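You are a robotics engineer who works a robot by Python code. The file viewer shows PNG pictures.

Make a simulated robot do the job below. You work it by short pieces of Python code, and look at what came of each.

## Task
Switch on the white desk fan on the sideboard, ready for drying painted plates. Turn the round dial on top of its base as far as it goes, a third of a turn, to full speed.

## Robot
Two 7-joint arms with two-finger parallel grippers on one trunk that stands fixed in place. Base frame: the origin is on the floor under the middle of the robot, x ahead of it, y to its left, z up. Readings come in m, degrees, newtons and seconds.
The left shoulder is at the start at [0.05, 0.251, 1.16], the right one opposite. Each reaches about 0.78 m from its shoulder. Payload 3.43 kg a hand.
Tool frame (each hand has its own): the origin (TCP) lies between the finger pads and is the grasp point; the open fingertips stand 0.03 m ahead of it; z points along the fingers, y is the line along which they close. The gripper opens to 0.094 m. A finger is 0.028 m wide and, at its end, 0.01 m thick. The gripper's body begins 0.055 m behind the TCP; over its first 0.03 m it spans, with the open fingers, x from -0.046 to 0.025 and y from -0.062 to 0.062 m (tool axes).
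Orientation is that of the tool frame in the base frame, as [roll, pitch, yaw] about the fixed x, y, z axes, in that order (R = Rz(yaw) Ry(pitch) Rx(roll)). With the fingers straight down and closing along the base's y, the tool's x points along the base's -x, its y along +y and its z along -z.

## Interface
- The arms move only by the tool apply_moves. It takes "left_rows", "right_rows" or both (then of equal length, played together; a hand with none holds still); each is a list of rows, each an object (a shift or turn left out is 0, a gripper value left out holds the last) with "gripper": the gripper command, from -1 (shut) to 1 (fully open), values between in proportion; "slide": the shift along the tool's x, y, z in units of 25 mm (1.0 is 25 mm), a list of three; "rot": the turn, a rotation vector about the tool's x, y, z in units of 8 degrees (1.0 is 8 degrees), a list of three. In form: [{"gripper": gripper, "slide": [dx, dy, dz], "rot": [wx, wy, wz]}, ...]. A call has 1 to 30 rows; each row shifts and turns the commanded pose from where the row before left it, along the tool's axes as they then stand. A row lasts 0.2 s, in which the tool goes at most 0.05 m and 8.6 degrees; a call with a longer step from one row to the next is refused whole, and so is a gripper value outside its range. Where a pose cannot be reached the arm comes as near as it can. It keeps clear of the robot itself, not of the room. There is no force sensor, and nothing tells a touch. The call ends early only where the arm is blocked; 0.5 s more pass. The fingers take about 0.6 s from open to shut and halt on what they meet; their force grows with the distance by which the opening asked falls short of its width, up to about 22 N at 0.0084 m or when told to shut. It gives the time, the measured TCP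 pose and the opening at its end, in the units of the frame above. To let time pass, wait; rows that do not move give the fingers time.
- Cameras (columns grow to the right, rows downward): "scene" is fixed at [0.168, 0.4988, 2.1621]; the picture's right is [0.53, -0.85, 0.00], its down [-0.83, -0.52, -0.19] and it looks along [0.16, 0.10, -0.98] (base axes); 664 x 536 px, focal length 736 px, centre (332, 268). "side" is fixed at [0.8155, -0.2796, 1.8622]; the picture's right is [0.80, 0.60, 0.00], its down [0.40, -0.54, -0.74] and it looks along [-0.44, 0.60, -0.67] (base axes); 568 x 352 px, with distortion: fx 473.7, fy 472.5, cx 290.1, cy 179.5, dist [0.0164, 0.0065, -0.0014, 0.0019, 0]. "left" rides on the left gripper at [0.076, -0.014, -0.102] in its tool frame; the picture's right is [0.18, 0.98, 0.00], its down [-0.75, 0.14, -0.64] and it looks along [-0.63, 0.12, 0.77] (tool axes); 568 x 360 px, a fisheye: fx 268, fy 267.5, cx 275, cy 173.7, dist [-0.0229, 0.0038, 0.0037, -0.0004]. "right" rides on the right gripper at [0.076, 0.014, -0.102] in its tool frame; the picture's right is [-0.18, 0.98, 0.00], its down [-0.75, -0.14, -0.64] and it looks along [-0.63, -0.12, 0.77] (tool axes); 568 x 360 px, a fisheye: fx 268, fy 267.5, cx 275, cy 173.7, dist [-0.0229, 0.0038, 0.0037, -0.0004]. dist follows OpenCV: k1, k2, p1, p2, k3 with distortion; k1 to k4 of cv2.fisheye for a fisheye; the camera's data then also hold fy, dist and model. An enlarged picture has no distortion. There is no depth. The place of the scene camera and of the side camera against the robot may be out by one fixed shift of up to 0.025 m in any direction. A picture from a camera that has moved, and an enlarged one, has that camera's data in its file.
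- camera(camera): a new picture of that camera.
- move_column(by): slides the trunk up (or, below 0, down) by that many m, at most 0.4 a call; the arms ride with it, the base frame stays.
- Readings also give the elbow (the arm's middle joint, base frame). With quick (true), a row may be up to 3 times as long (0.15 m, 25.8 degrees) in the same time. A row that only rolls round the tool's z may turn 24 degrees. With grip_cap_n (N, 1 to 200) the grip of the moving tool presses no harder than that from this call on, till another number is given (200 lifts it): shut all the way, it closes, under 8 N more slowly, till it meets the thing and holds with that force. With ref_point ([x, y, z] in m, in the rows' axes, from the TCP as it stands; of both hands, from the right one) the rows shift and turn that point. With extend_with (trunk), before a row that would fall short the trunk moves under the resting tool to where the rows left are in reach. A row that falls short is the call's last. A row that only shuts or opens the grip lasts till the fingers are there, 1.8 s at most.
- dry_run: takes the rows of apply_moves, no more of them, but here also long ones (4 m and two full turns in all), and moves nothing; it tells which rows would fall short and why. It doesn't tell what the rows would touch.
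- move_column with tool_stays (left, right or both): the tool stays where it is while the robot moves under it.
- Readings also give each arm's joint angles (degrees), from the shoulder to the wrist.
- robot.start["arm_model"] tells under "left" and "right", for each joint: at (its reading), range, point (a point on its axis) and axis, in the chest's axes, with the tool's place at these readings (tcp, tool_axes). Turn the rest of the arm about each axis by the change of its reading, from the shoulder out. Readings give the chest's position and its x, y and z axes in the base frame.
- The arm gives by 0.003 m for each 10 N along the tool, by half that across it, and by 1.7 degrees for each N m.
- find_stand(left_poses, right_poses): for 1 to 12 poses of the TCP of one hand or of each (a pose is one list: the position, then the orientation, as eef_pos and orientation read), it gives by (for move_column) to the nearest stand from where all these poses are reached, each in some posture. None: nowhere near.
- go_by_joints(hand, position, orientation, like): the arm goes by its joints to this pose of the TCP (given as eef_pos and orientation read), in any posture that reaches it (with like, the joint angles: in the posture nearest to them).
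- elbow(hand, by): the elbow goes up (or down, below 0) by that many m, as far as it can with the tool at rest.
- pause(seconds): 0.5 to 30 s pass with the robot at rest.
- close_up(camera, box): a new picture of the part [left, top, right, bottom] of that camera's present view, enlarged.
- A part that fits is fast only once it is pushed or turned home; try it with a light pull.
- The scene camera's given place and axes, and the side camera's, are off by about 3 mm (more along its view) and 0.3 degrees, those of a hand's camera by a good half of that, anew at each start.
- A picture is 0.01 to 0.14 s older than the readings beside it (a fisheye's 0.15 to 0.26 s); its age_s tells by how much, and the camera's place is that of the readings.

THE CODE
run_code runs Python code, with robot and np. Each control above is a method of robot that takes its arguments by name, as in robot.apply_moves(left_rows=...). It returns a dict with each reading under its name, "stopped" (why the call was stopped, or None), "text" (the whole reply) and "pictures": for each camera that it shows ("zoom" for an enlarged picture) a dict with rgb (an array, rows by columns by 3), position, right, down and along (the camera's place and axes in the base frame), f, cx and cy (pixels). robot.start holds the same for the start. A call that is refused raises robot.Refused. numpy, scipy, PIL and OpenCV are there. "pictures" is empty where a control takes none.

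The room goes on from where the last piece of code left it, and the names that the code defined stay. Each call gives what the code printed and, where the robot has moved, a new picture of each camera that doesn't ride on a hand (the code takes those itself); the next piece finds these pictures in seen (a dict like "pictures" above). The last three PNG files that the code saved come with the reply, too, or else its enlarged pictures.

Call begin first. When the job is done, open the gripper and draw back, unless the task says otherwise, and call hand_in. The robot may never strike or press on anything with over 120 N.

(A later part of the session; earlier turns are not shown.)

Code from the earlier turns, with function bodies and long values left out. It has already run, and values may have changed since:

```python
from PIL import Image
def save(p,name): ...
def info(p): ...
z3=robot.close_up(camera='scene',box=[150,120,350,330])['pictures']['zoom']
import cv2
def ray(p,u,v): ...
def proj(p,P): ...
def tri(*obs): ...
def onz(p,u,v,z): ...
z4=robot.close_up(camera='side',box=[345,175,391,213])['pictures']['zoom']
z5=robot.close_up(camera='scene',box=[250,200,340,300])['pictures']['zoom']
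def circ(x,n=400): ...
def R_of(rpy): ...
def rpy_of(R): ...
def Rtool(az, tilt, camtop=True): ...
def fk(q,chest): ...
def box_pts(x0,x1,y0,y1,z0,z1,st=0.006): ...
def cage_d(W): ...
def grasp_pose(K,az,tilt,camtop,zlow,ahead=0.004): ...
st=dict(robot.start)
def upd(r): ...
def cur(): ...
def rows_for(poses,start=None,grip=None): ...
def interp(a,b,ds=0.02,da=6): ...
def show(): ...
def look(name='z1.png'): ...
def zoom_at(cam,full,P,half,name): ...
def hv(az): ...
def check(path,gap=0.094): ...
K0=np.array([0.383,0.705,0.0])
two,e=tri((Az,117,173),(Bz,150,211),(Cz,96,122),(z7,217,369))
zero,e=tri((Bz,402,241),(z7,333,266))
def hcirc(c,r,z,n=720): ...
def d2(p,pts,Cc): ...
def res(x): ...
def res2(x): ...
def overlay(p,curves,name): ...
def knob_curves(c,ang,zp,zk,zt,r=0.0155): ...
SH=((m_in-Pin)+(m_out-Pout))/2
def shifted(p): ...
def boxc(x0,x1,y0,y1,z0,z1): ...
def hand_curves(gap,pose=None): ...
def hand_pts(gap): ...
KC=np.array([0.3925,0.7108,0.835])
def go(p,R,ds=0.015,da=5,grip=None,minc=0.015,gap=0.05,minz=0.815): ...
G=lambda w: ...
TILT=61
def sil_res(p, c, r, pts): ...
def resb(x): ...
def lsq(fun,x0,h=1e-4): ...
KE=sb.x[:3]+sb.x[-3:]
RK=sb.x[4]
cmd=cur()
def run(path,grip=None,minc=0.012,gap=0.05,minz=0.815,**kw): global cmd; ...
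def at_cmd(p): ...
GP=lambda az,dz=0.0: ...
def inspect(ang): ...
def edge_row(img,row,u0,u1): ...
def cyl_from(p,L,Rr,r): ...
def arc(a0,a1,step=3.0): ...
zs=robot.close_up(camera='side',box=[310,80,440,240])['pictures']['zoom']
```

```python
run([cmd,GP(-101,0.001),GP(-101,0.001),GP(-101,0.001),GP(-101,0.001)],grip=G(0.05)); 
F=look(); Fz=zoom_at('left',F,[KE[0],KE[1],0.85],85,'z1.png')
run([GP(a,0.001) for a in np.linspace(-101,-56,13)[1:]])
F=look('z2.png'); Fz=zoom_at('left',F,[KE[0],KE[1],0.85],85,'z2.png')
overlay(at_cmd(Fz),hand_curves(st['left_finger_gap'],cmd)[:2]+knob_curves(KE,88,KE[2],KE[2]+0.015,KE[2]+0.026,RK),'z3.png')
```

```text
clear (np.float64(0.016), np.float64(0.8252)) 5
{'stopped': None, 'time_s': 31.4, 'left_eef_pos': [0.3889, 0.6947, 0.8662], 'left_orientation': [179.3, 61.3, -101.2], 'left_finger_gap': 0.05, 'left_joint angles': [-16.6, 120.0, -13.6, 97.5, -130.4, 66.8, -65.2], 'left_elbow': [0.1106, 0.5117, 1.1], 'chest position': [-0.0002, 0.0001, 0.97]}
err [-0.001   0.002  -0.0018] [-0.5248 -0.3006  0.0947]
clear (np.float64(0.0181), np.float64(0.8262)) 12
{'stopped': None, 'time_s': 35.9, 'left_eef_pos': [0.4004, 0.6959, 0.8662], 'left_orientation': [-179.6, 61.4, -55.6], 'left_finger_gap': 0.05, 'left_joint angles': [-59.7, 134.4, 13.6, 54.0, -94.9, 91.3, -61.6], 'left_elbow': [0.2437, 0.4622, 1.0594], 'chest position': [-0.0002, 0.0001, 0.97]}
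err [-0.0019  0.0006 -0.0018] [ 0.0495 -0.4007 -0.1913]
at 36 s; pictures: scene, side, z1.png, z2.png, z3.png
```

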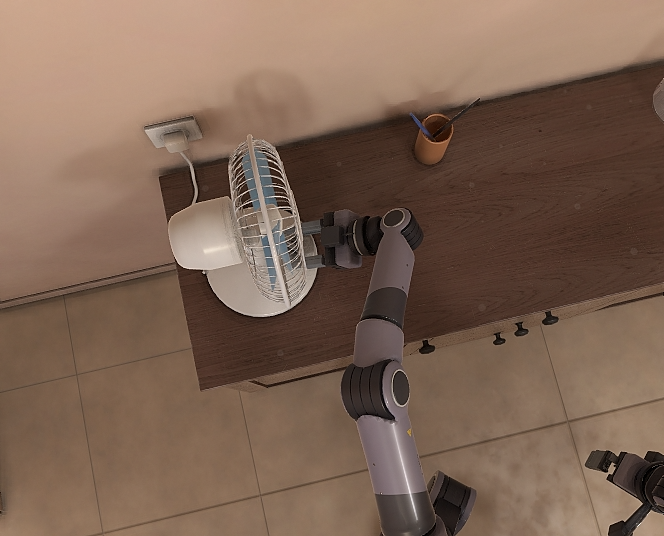

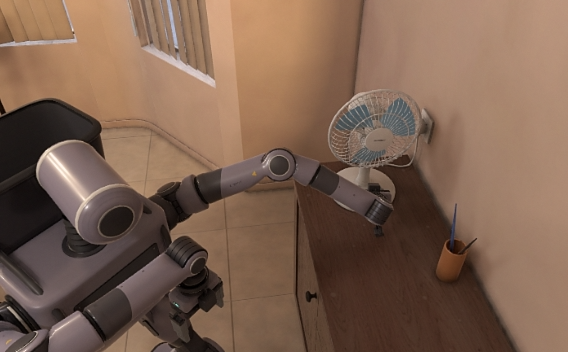

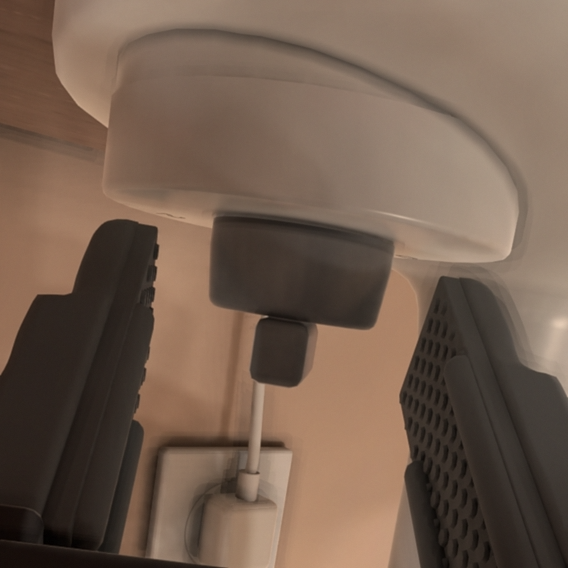

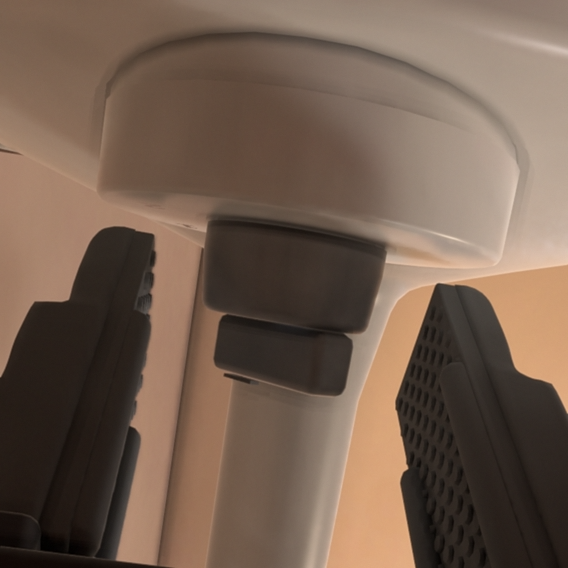

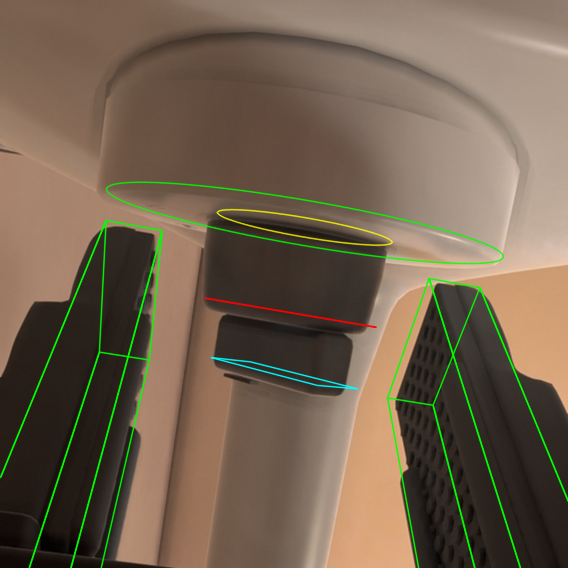

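```python
GP0=GP
GP=lambda az,dz=0.0: grasp_pose(KE,az,TILT,False,KE[2]+0.0045+dz,0.003)
upd(robot.apply_moves(left_rows=[{'gripper':-1}],grip_cap_n=12)); upd(robot.pause(seconds=1.0)); show()
F1=look(); F1z=zoom_at('left',F1,[KE[0],KE[1],0.85],85,'z1.png')
assert 0.028<st['left_finger_gap']<0.034
run(arc(-56,-98),gap=0.032)
F2=look('z2.png'); F2z=zoom_at('left',F2,[KE[0],KE[1],0.85],85,'z2.png')
zs=robot.close_up(camera='side',box=[330,165,410,225])['pictures']['zoom']; save(zs,'z3.png')
```

```text
{'stopped': None, 'time_s': 40.8, 'left_eef_pos': [0.4024, 0.6949, 0.8678], 'left_orientation': [-179.3, 61.2, -55.1], 'left_finger_gap': 0.0305, 'left_joint angles': [-60.1, 134.5, 13.7, 53.4, -94.7, 91.4, -61.7], 'left_elbow': [0.2402, 0.4593, 1.0591], 'chest position': [-0.0001, 0.0002, 0.97]}
clear (np.float64(0.0177), np.float64(0.8262)) 14
{'stopped': None, 'time_s': 45.6, 'left_eef_pos': [0.3903, 0.6924, 0.8668], 'left_orientation': [-179.9, 61.4, -97.8], 'left_finger_gap': 0.0305, 'left_joint angles': [-19.0, 119.7, -10.5, 96.2, -129.0, 69.6, -64.7], 'left_elbow': [0.1164, 0.5135, 1.1002], 'chest position': [0.0, 0.0002, 0.9698]}
err [-0.0005 -0.0002 -0.0012] [-0.0753 -0.4001 -0.096 ]
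at 46 s; pictures: scene, side, z1.png, z2.png, z3.png
```

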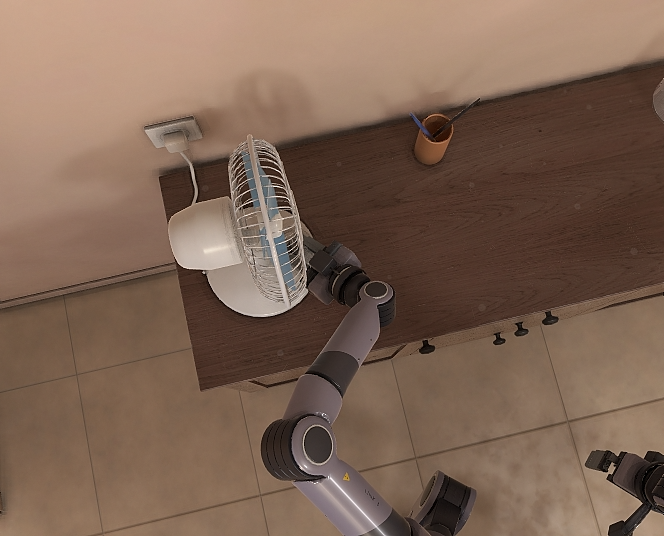

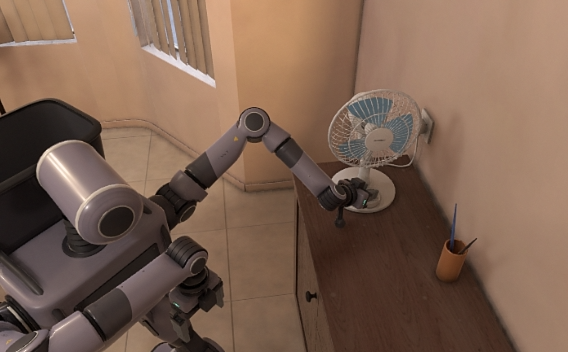

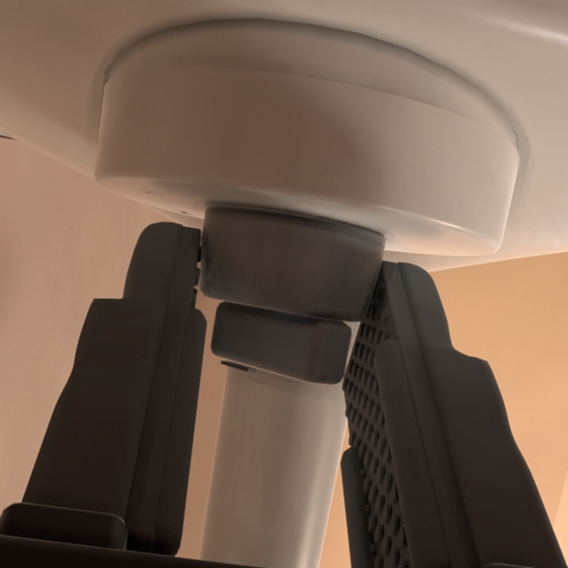

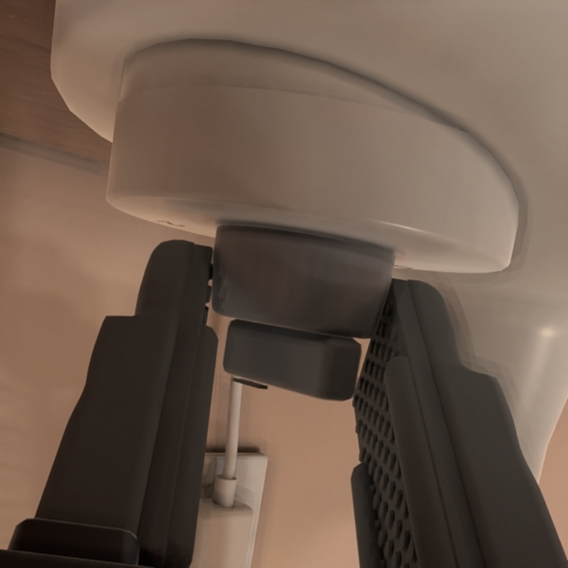

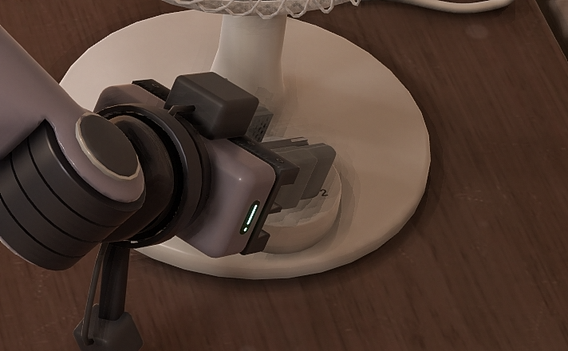

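```python
def back(g,d): return (g[0]-g[1][:,2]*d,g[1])
run([cmd]*4,grip=G(0.05))
run(interp(cmd,back(GP(-98),0.06),0.01))
H1=look('z1.png'); H1z=zoom_at('left',H1,[KE[0],KE[1],0.85],60,'z1.png')
s1=robot.close_up(camera='side',box=[345,175,391,213])['pictures']['zoom']; save(s1,'z2.png')
s2=robot.close_up(camera='scene',box=[250,200,340,300])['pictures']['zoom']; save(s2,'z3.png')
```

```text
clear (np.float64(0.0177), np.float64(0.8262)) 4
{'stopped': None, 'time_s': 50.2, 'left_eef_pos': [0.3905, 0.6928, 0.8674], 'left_orientation': [-179.9, 61.4, -97.4], 'left_finger_gap': 0.0499, 'left_joint angles': [-19.4, 119.8, -10.2, 96.1, -128.7, 70.0, -64.4], 'left_elbow': [0.116, 0.5105, 1.0967], 'chest position': [-0.0002, 0.0001, 0.9698]}
err [-0.0003  0.0002 -0.0006] [-0.4258 -0.4002 -0.2887]
clear (np.float64(0.0203), np.float64(0.831)) 6
{'stopped': None, 'time_s': 52.6, 'left_eef_pos': [0.3837, 0.6408, 0.8973], 'left_orientation': [-179.9, 61.4, -97.4], 'left_finger_gap': 0.0499, 'left_joint angles': [-13.7, 124.4, -9.7, 106.2, -124.5, 77.4, -61.9], 'left_elbow': [0.1064, 0.4993, 1.1274], 'chest position': [-0.0002, 0.0001, 0.9698]}
err [0.0002 0.0002 0.0002] [-0.4258 -0.4002 -0.2887]
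at 53 s; pictures: scene, side, z1.png, z2.png, z3.png
```

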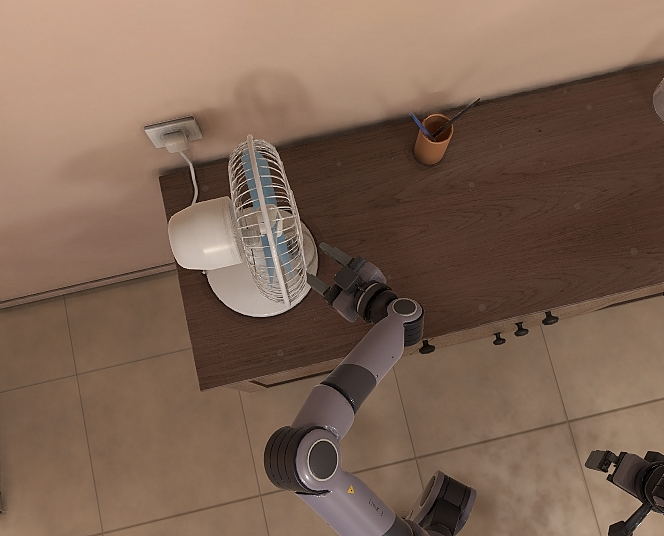

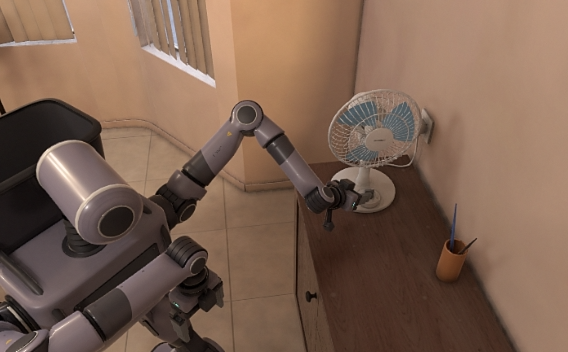

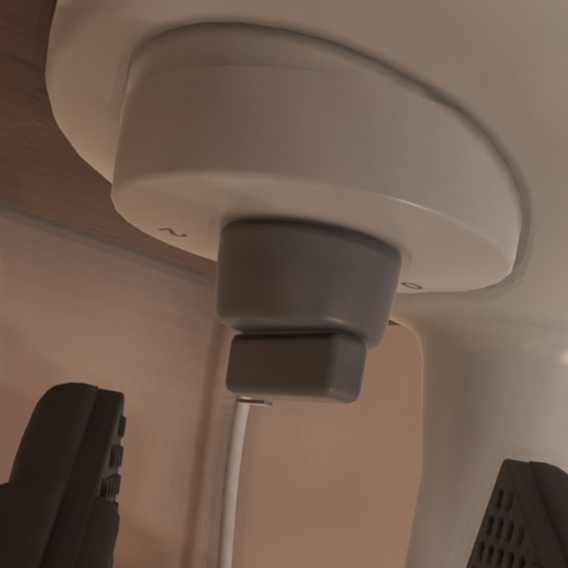

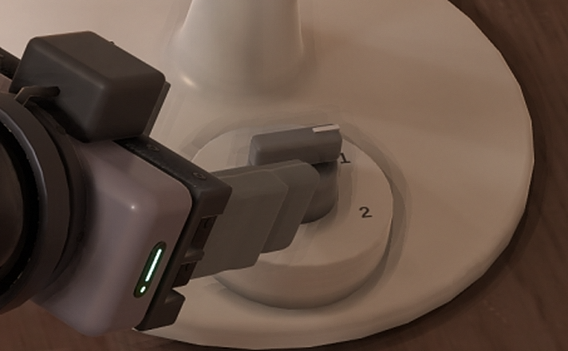

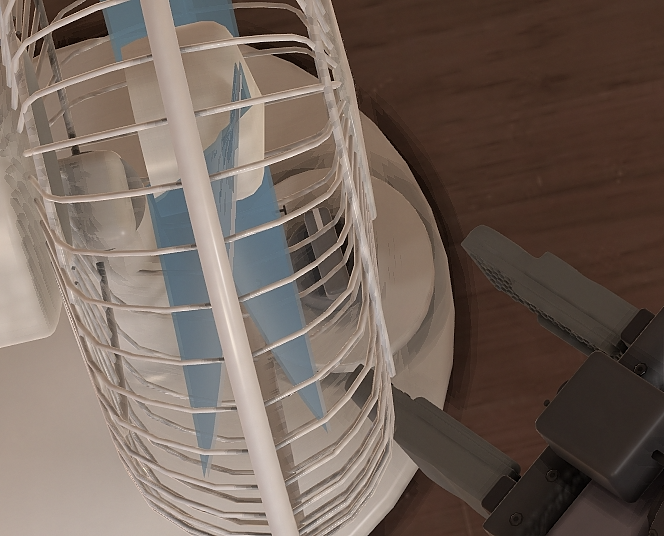

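```python
def ang(a,b): return np.degrees(np.arctan2(b[1]-a[1],b[0]-a[0]))
cs=np.r_[KC[:2],0]-SH; cs[1]=0.7095-SH[1]
o0=onz(z4,286,104,0.8775); i0=onz(z4,293,121,0.8775)
o1=onz(s1,339,127,0.8775); i1=onz(s1,313,130,0.8775)
print('side: mark dir',ang(i0,o0),ang(i1,o1),' from centre',ang(cs,o0),ang(cs,o1))
print('labels',[ang(cs,onz(z4,*uv,0.851)) for uv in((345,158),(366,212))])
print('scene',ang(onz(z5,311,254,0.8775),onz(z5,289,258,0.8775)),ang(onz(s2,322,230,0.8775),onz(s2,314,208,0.8775)))
run([back(GP(a),0.06) for a in np.linspace(-98,-58,11)[1:]])
run(interp(cmd,GP(-58),0.008))
F,Fz=inspect(48)
```

```text
side: mark dir 135.55338041635736 46.05543494315401  from centre 126.38660473912857 63.261438965961624
labels [np.float64(79.26009159431857), np.float64(26.300691486472296)]
scene 132.52668219229588 51.979313187082006
clear (np.float64(0.0434), np.float64(0.8552)) 10
{'stopped': None, 'time_s': 55.5, 'left_eef_pos': [0.4291, 0.6492, 0.8974], 'left_orientation': [-179.5, 61.3, -57.2], 'left_finger_gap': 0.0499, 'left_joint angles': [-56.8, 139.4, 15.5, 56.7, -93.2, 96.3, -61.0], 'left_elbow': [0.2519, 0.4425, 1.0791], 'chest position': [-0.0002, 0.0001, 0.9696]}
err [-0.0005 -0.0012  0.0003] [-0.2007 -0.3017 -0.3847]
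clear (np.float64(0.0342), np.float64(0.8262)) 8
{'stopped': None, 'time_s': 57.9, 'left_eef_pos': [0.4008, 0.6931, 0.8665], 'left_orientation': [-179.5, 61.3, -57.2], 'left_finger_gap': 0.0499, 'left_joint angles': [-57.4, 133.8, 12.2, 57.3, -95.9, 90.3, -60.8], 'left_elbow': [0.2334, 0.4619, 1.0654], 'chest position': [-0.0002, 0.0001, 0.9696]}
err [-0.001  -0.0018 -0.0015] [-0.2007 -0.3017 -0.3847]
at 58 s; pictures: scene, side, z1.png, z2.png, z3.png
```

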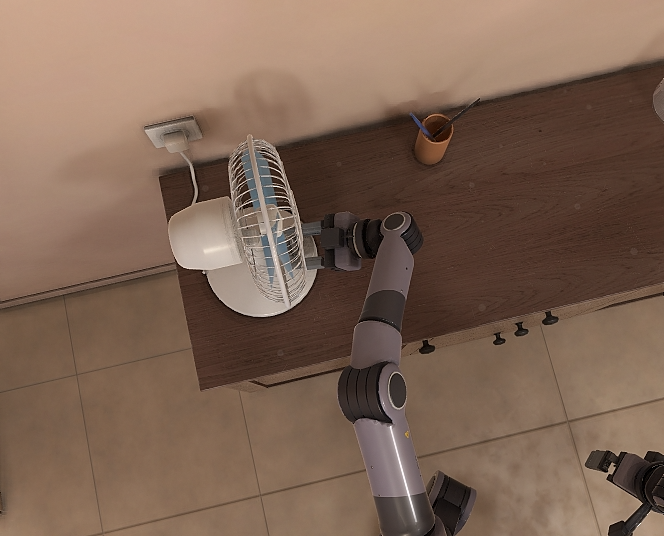

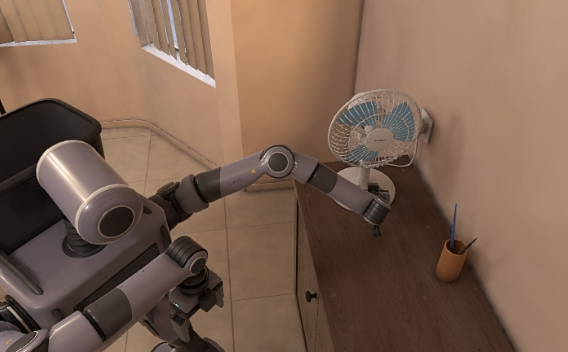

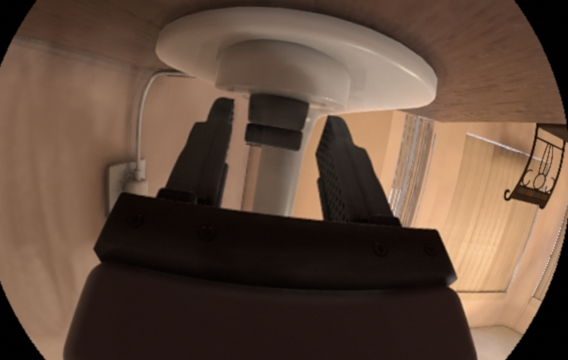

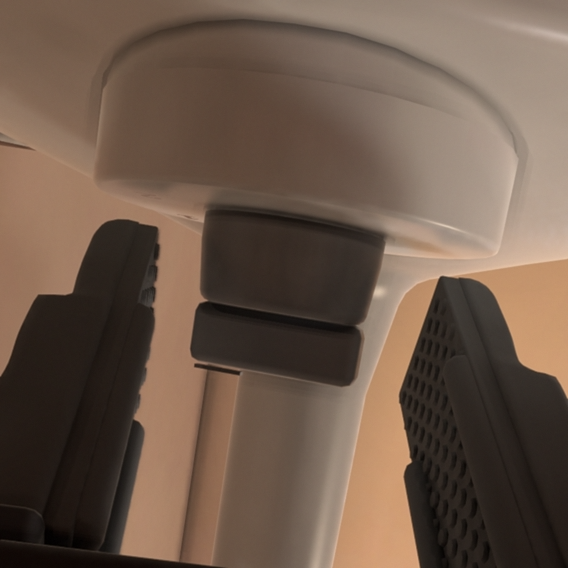

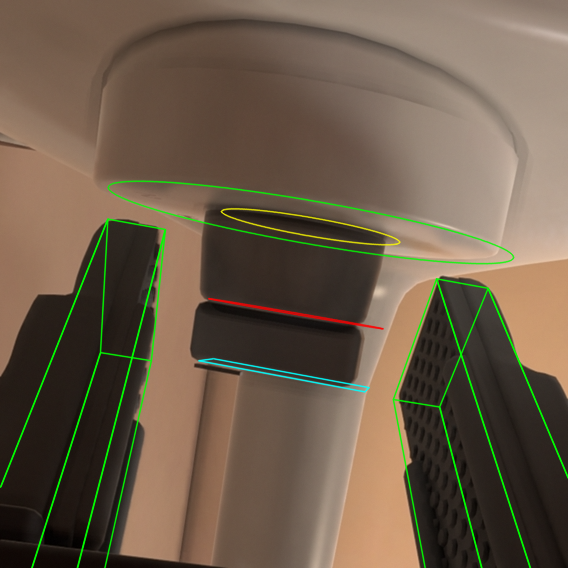

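```python
upd(robot.apply_moves(left_rows=[{'gripper':-1}],grip_cap_n=8)); upd(robot.pause(seconds=1.0)); show()
assert 0.028<st['left_finger_gap']<0.035
def fixz(name):
    z=robot.close_up(camera='left',box=[230,75,330,175])['pictures']['zoom']; save(z,name); return z
J0=fixz('z1.png')
run(arc(-58,-89),gap=0.032)
J1=fixz('z2.png')
sb0=robot.close_up(camera='scene',box=[150,120,350,330])['pictures']['zoom']; save(sb0,'z3.png')
```

```text
{'stopped': None, 'time_s': 60.9, 'left_eef_pos': [0.4024, 0.6958, 0.8665], 'left_orientation': [-179.7, 61.2, -57.5], 'left_finger_gap': 0.0316, 'left_joint angles': [-57.8, 134.0, 12.4, 56.6, -95.7, 90.1, -61.3], 'left_elbow': [0.2367, 0.4623, 1.0633], 'chest position': [0.0, 0.0003, 0.9696]}
clear (np.float64(0.0223), np.float64(0.8262)) 11
{'stopped': None, 'time_s': 64.1, 'left_eef_pos': [0.3927, 0.6915, 0.8668], 'left_orientation': [-179.9, 61.1, -88.5], 'left_finger_gap': 0.0316, 'left_joint angles': [-29.5, 122.5, -2.3, 89.9, -121.6, 75.2, -61.9], 'left_elbow': [0.1462, 0.5009, 1.099], 'chest position': [0.0004, 0.0008, 0.9715]}
err [-0.0007 -0.0009 -0.0012] [-0.3375 -0.1002 -0.2419]
at 65 s; pictures: scene, side, z1.png, z2.png, z3.png
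```

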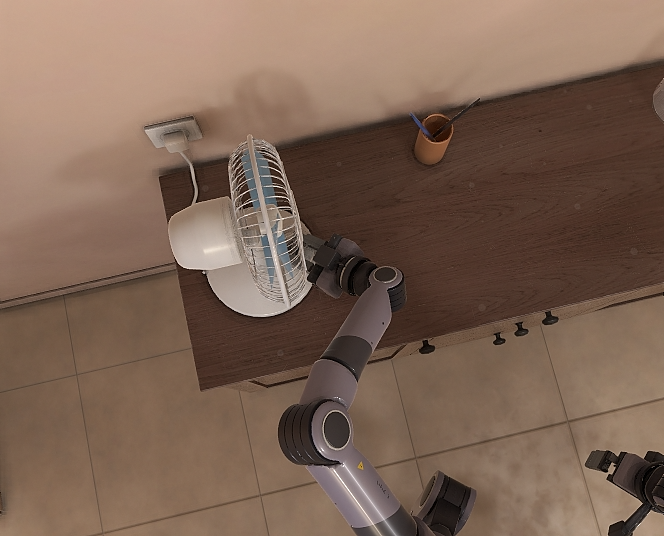

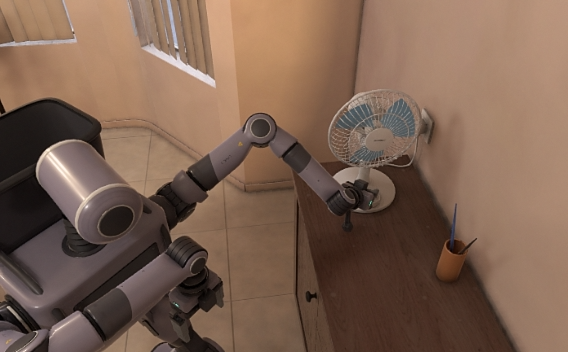

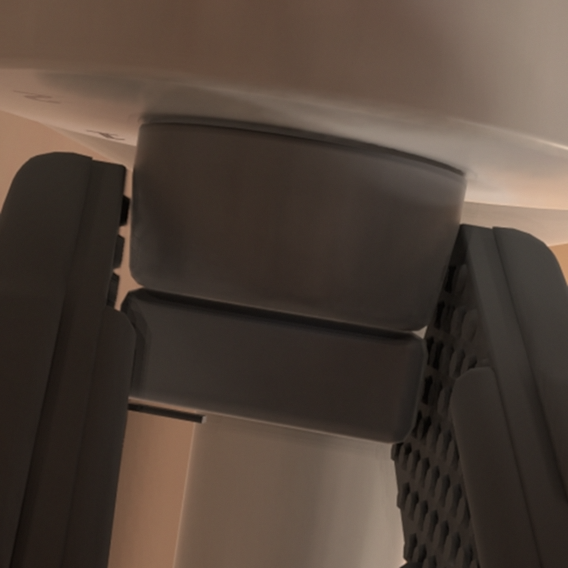

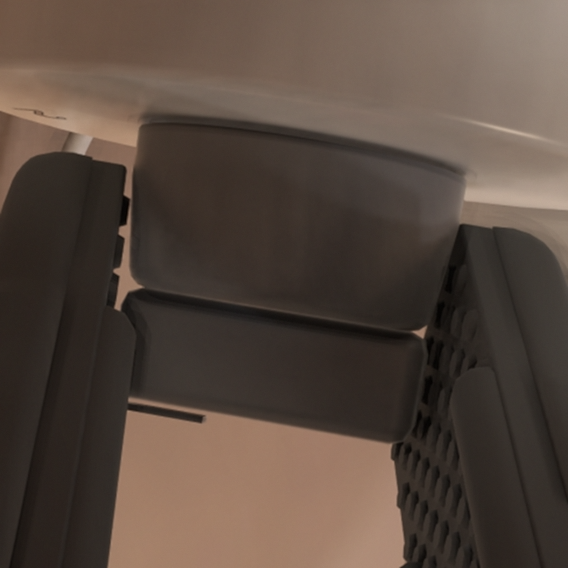

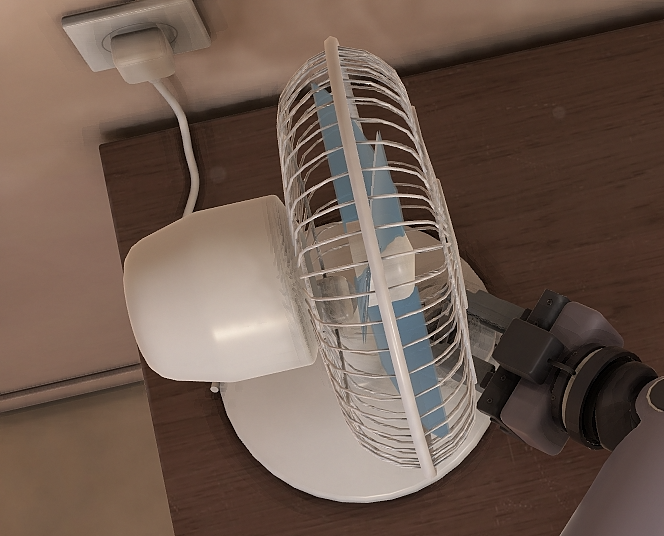

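```python
def gray(p): return cv2.cvtColor(np.asarray(p['rgb']).astype('uint8'),cv2.COLOR_RGB2GRAY).astype(np.float32)
def shift(a,b,box,m=25):
    x0,y0,x1,y1=box; A_=gray(a)[y0:y1,x0:x1]; B_=gray(b)[max(0,y0-m):y1+m,max(0,x0-m):x1+m]
    r=cv2.matchTemplate(B_,A_,cv2.TM_CCOEFF_NORMED); _,mx,_,(i,j)=cv2.minMaxLoc(r)
    f=lambda a,b,c:0.5*(a-c)/(a-2*b+c)
    di=f(*r[j,i-1:i+2]) if 0<i<r.shape[1]-1 else 0; dj=f(*r[j-1:j+2,i]) if 0<j<r.shape[0]-1 else 0
    return np.round([i+di-min(m,x0),j+dj-min(m,y0),mx],2)
az=-89
for k in range(2):
    run(arc(az,az-2.5,1.25),gap=0.032); az-=2.5
    J=fixz('z%d.png'%(k+1)); sbk=robot.close_up(camera='scene',box=[150,120,350,330])['pictures']['zoom']
    fanshift=shift(z3,sbk,(115,200,270,395))
    print(az,'motor shift px',fanshift,'mark',shift(J1,J,(150,385,230,440)),'ridge end',shift(J1,J,(370,325,424,440)))
    if np.hypot(*fanshift[:2])>3: break
save(sbk,'z3.png')
```

```text
clear (np.float64(0.0211), np.float64(0.8262)) 2
{'stopped': None, 'time_s': 68.6, 'left_eef_pos': [0.3928, 0.6916, 0.8667], 'left_orientation': [-179.8, 60.8, -90.9], 'left_finger_gap': 0.0316, 'left_joint angles': [-26.6, 121.8, -4.4, 91.8, -123.3, 73.8, -62.6], 'left_elbow': [0.1363, 0.5045, 1.1026], 'chest position': [0.0007, 0.0012, 0.9715]}
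err [ 0.0001 -0.0008 -0.0013] [-0.3243  0.1995 -0.2921]
-91.5 motor shift px [0.03 0.01 0.99] mark [0.11 0.05 1.  ] ridge end [ 0.03 -0.2   0.99]
clear (np.float64(0.0198), np.float64(0.8262)) 2
{'stopped': None, 'time_s': 70.8, 'left_eef_pos': [0.3911, 0.6917, 0.8683], 'left_orientation': [179.8, 61.2, -93.8], 'left_finger_gap': 0.0316, 'left_joint angles': [-23.7, 120.7, -6.2, 93.6, -125.8, 72.9, -63.9], 'left_elbow': [0.1249, 0.5084, 1.0953], 'chest position': [0.0001, 0.0002, 0.9691]}
err [-0.0008 -0.0008  0.0003] [-0.3751 -0.1998 -0.097 ]
-94.0 motor shift px [0.04 0.01 0.99] mark [ 1.8  -2.95  1.  ] ridge end [ 0.24 -3.86  0.96]
at 71 s; pictures: scene, side, z1.png, z2.png, z3.png
```

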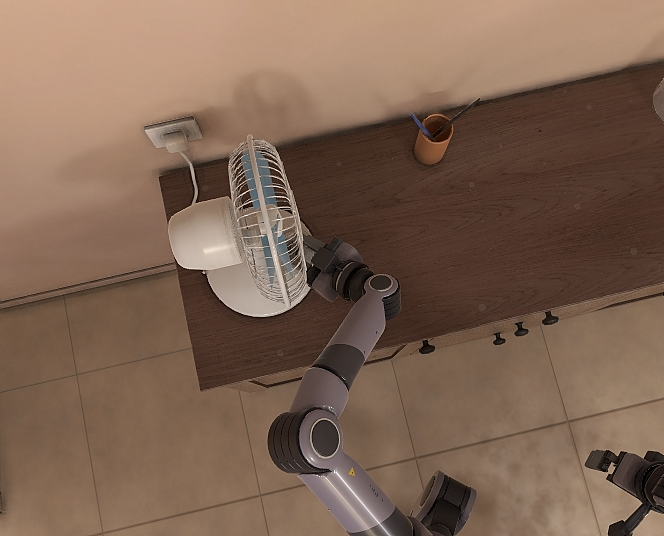

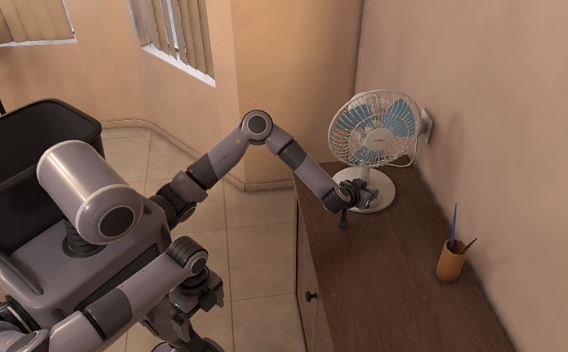

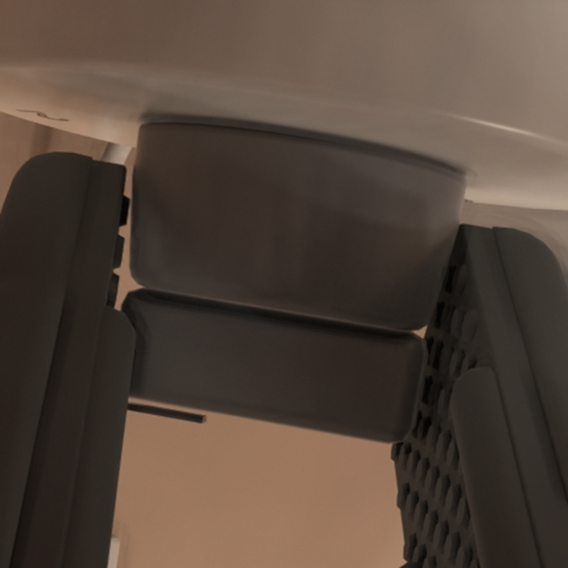

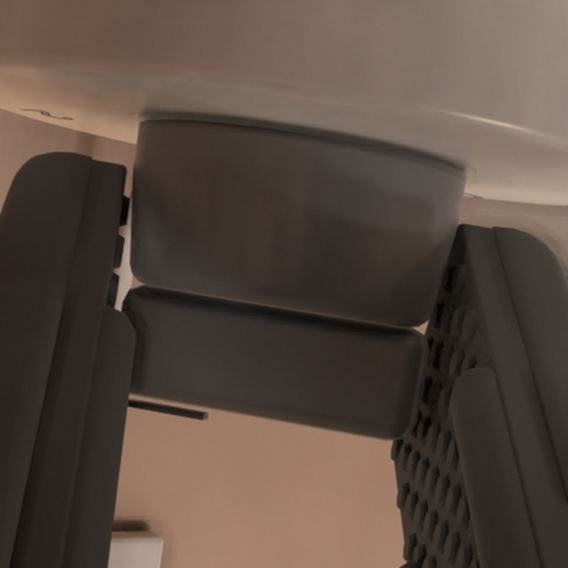

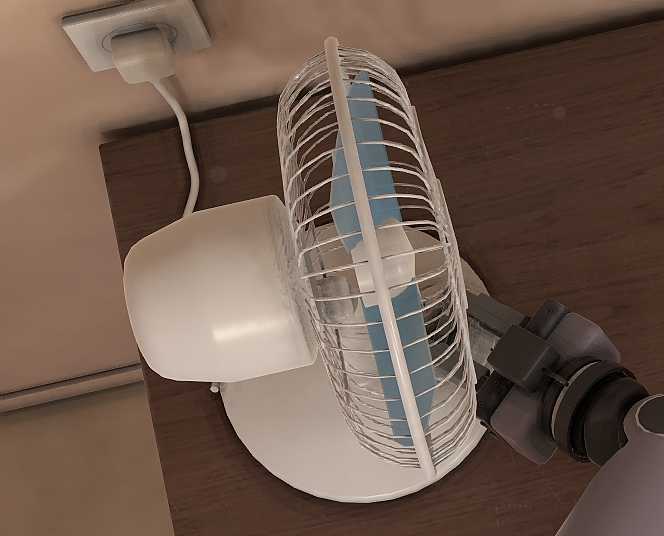

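```python
Jp=J
run(arc(az,az-4,1.0),gap=0.032); az-=4
J=fixz('z2.png'); sbk=robot.close_up(camera='scene',box=[150,120,350,330])['pictures']['zoom']; save(sbk,'z3.png')
print(az,'motor shift px',shift(z3,sbk,(115,200,270,395)),'mark',shift(J1,J,(150,385,230,440)),'ridge end',shift(J1,J,(370,325,424,440)))
```

```text
clear (np.float64(0.0177), np.float64(0.8262)) 4
{'stopped': None, 'time_s': 75.2, 'left_eef_pos': [0.3905, 0.6926, 0.8684], 'left_orientation': [-180.0, 60.9, -97.4], 'left_finger_gap': 0.0315, 'left_joint angles': [-18.9, 119.6, -10.1, 96.0, -128.4, 69.9, -65.2], 'left_elbow': [0.1132, 0.5123, 1.0975], 'chest position': [0.0001, 0.0001, 0.9691]}
err [-0.0003 -0.      0.0004] [-0.5245  0.1    -0.2913]
-98.0 motor shift px [0.04 0.01 0.99] mark [ 5.   -4.94  0.96] ridge end [ 0.37 -5.64  0.88]
at 76 s; pictures: scene, side, z2.png, z3.png
```

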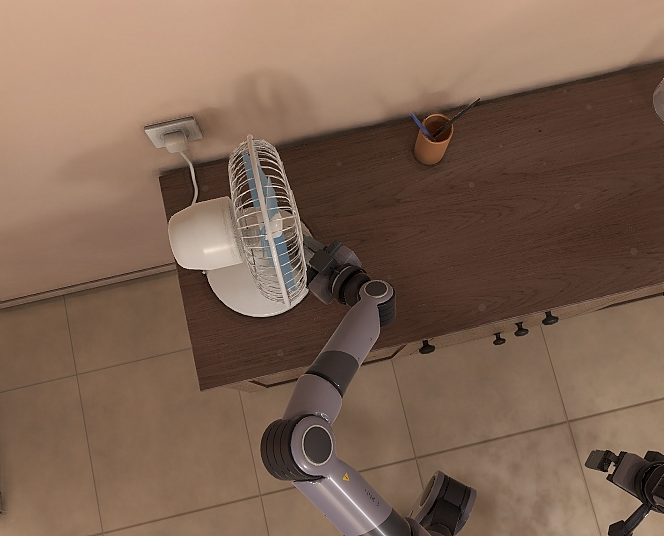

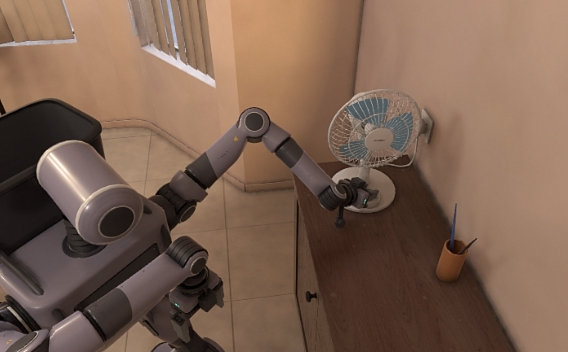

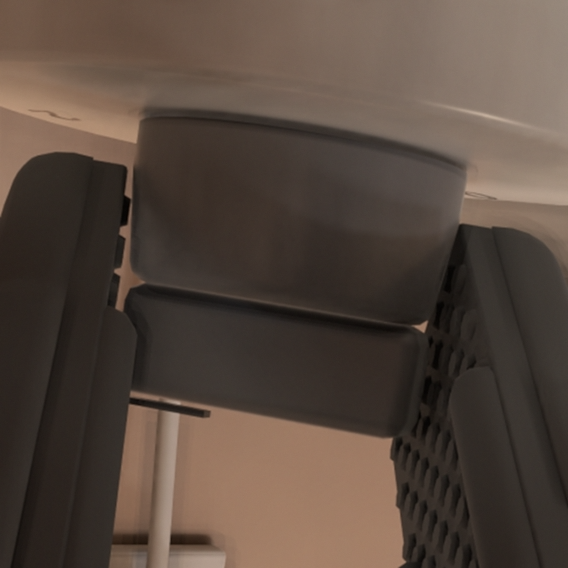

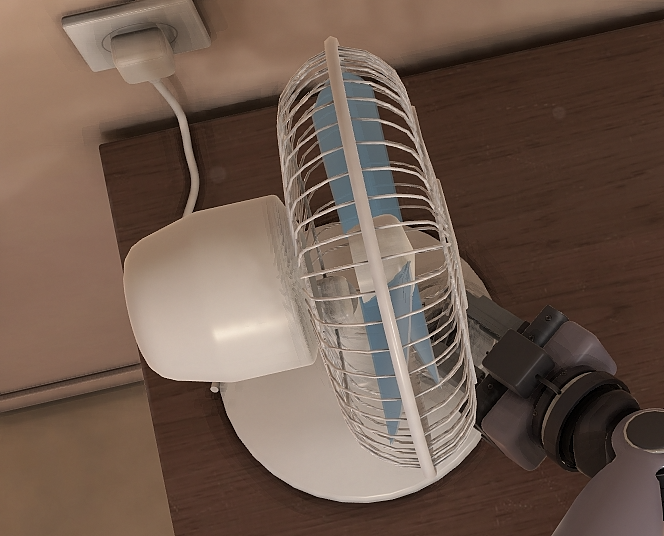

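```python
run([cmd]*5,grip=G(0.055),gap=0.055)
run(interp(cmd,back(GP(az),0.11),0.012),gap=0.055)
Rv=Rtool(-112,42,False)
run(interp(cmd,(K0+hv(-118)*0.19+[0,0,0.97],Rv),0.015,4),grip=1.0,gap=0.094)
upd(robot.pause(seconds=2))
L1=look(); L1z=zoom_at('left',L1,[KE[0],KE[1],0.85],40,'z1.png')
s3=robot.close_up(camera='side',box=[345,175,391,213])['pictures']['zoom']; save(s3,'z2.png')
s4=robot.close_up(camera='scene',box=[250,200,340,300])['pictures']['zoom']; save(s4,'z3.png')
```

```text
clear (np.float64(0.0177), np.float64(0.8262)) 5
{'stopped': None, 'time_s': 80.6, 'left_eef_pos': [0.3886, 0.6924, 0.8672], 'left_orientation': [179.9, 61.0, -97.7], 'left_finger_gap': 0.0545, 'left_joint angles': [-18.8, 119.7, -10.3, 96.2, -128.6, 70.0, -65.1], 'left_elbow': [0.1168, 0.5144, 1.0987], 'chest position': [-0.0002, -0.0001, 0.9691]}
err [-0.0022 -0.0002 -0.0008] [-0.3624  0.0001 -0.1454]
clear (np.float64(0.0206), np.float64(0.8315)) 10
{'stopped': None, 'time_s': 83.8, 'left_eef_pos': [0.3767, 0.5965, 0.9209], 'left_orientation': [179.9, 61.0, -97.7], 'left_finger_gap': 0.0545, 'left_joint angles': [-10.7, 128.0, -6.4, 113.0, -119.5, 83.2, -60.6], 'left_elbow': [0.1008, 0.4881, 1.1443], 'chest position': [-0.0002, -0.0001, 0.9691]}
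err [-0.0007 -0.0008 -0.0005] [-0.3624  0.0001 -0.1454]
clear (np.float64(0.0474), np.float64(0.8909)) 8
{'stopped': None, 'time_s': 86.7, 'left_eef_pos': [0.2927, 0.5355, 0.9677], 'left_orientation': [-179.9, 42.5, -111.5], 'left_finger_gap': 0.0942, 'left_joint angles': [30.8, 132.5, -22.1, 128.2, -95.5, 78.2, -87.9], 'left_elbow': [-0.0325, 0.4748, 1.1461], 'chest position': [-0.0002, -0.0001, 0.9691]}
err [-0.0011 -0.0017 -0.0023] [-0.2362 -0.5003 -0.3697]
at 90 s; pictures: scene, side, z1.png, z2.png, z3.png
```

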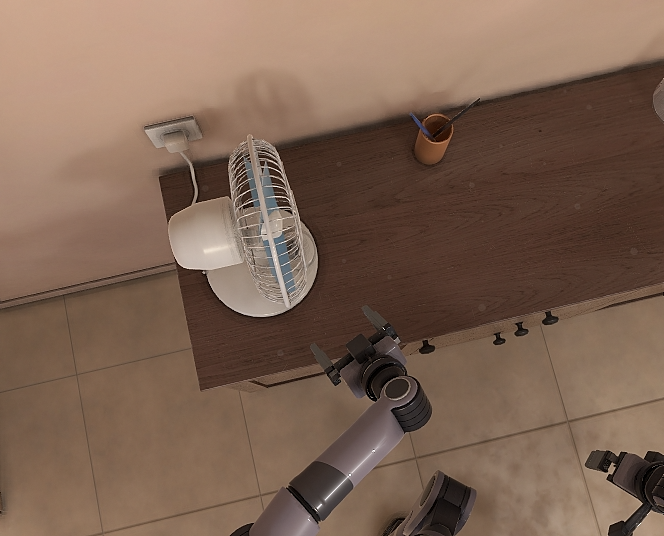

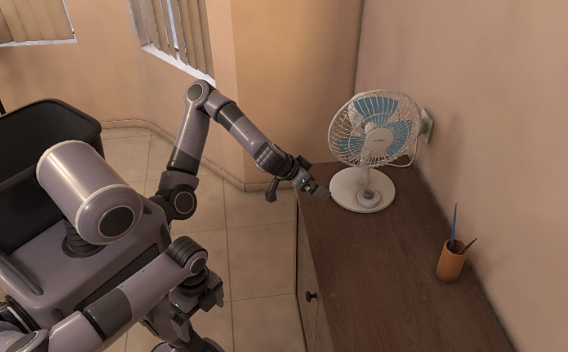

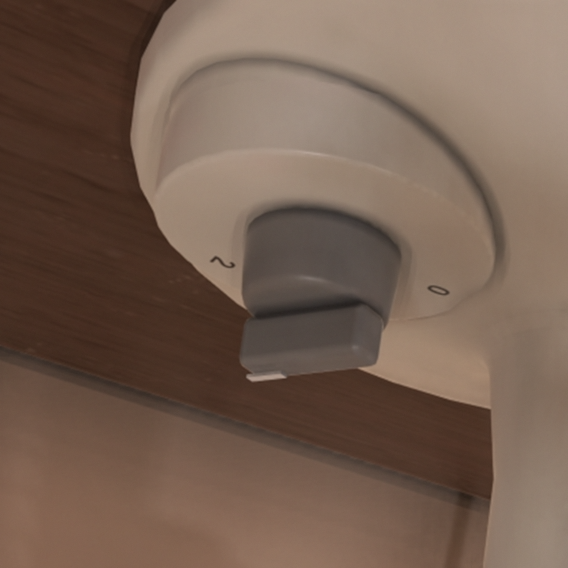

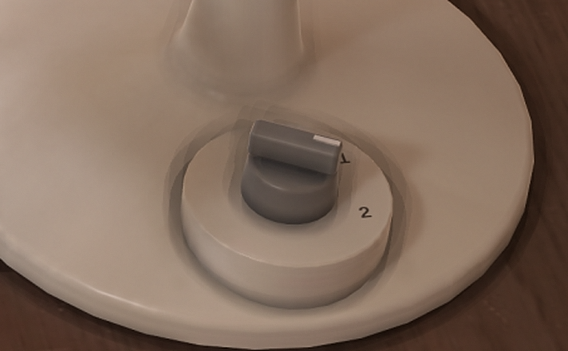

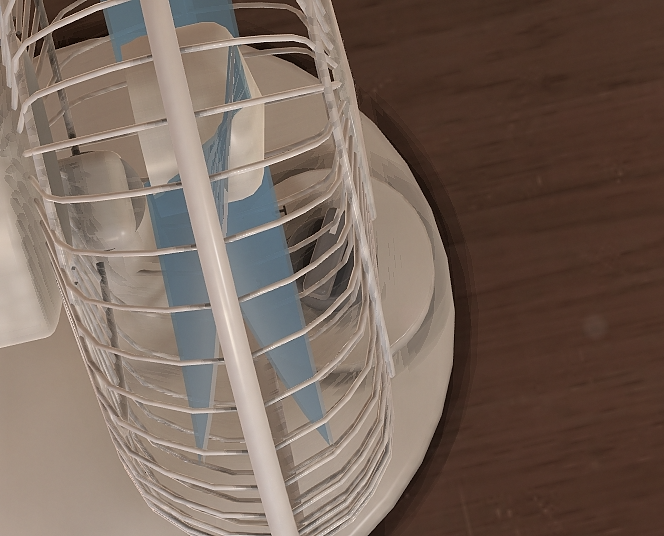

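```python
zt=0.8775
a0=ang(onz(z4,293,121,zt),onz(z4,286,104,zt)); a0b=ang(onz(z4,321,163,zt),onz(z4,297,104,zt))
a1=ang(onz(s3,313,138,zt),onz(s3,339,144,zt)); a1b=ang(onz(s3,255,120,zt),onz(s3,341,139,zt))
print('start',a0,a0b,'now',a1,a1b,'turned',a0-a1,a0b-a1b)
c_top=(onz(s3,313,138,zt)+onz(s3,339,144,zt))/2
print('label 0->2 about the axis', ang(KC,zero), ang(KC,two))
ims=[]
for k in range(3):
    upd(robot.pause(seconds=1.3)); p=robot.close_up(camera='side',box=[320,80,430,220])['pictures']['zoom']; ims.append(np.asarray(p['rgb']).astype('uint8')[:,130:440])
Image.fromarray(np.hstack(ims)).save('z1.png')
s5=robot.close_up(camera='side',box=[345,175,391,213])['pictures']['zoom']; save(s5,'z2.png')
print('mark drift px',shift(s3,s5,(300,125,345,155),10))
sbk=robot.close_up(camera='scene',box=[150,120,350,330])['pictures']['zoom']; print('fan shift px',shift(z3,sbk,(115,200,270,395)))
```

```text
start 135.55338041635736 135.25925528445217 now 17.232036109372082 18.011539167937528 turned 118.32134430698528 117.24771611651464
label 0->2 about the axis 122.86553442852633 25.04785519705257
mark drift px [-0.01  0.01  1.  ]
fan shift px [0.03 0.01 0.99]
at 97 s; pictures: scene, side, z1.png, z2.png
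```

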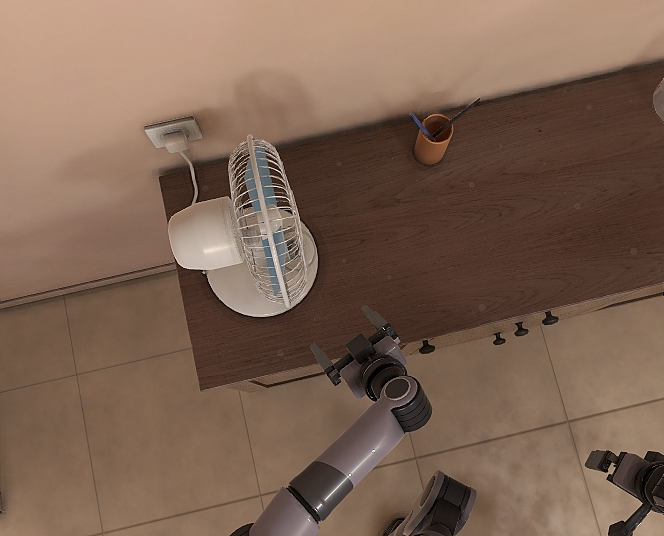

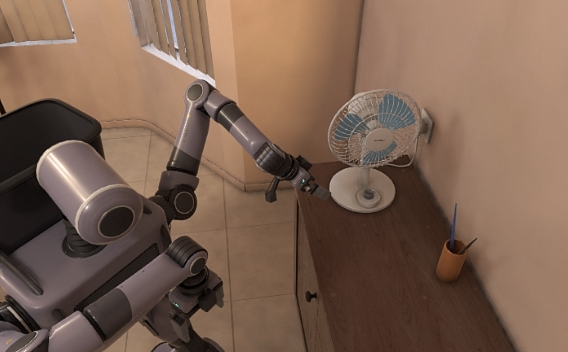

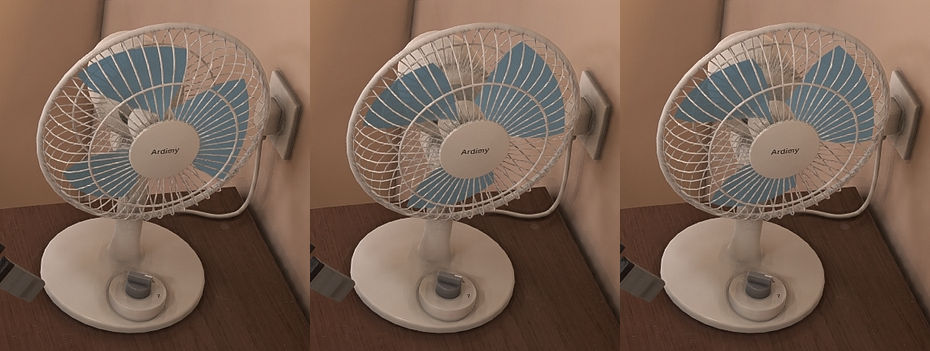

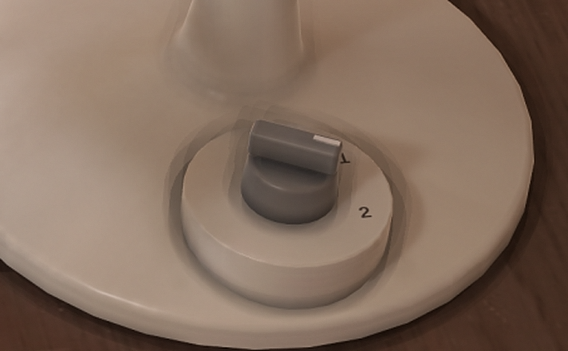

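Request:
hand_in()

```text
Handed in.
```

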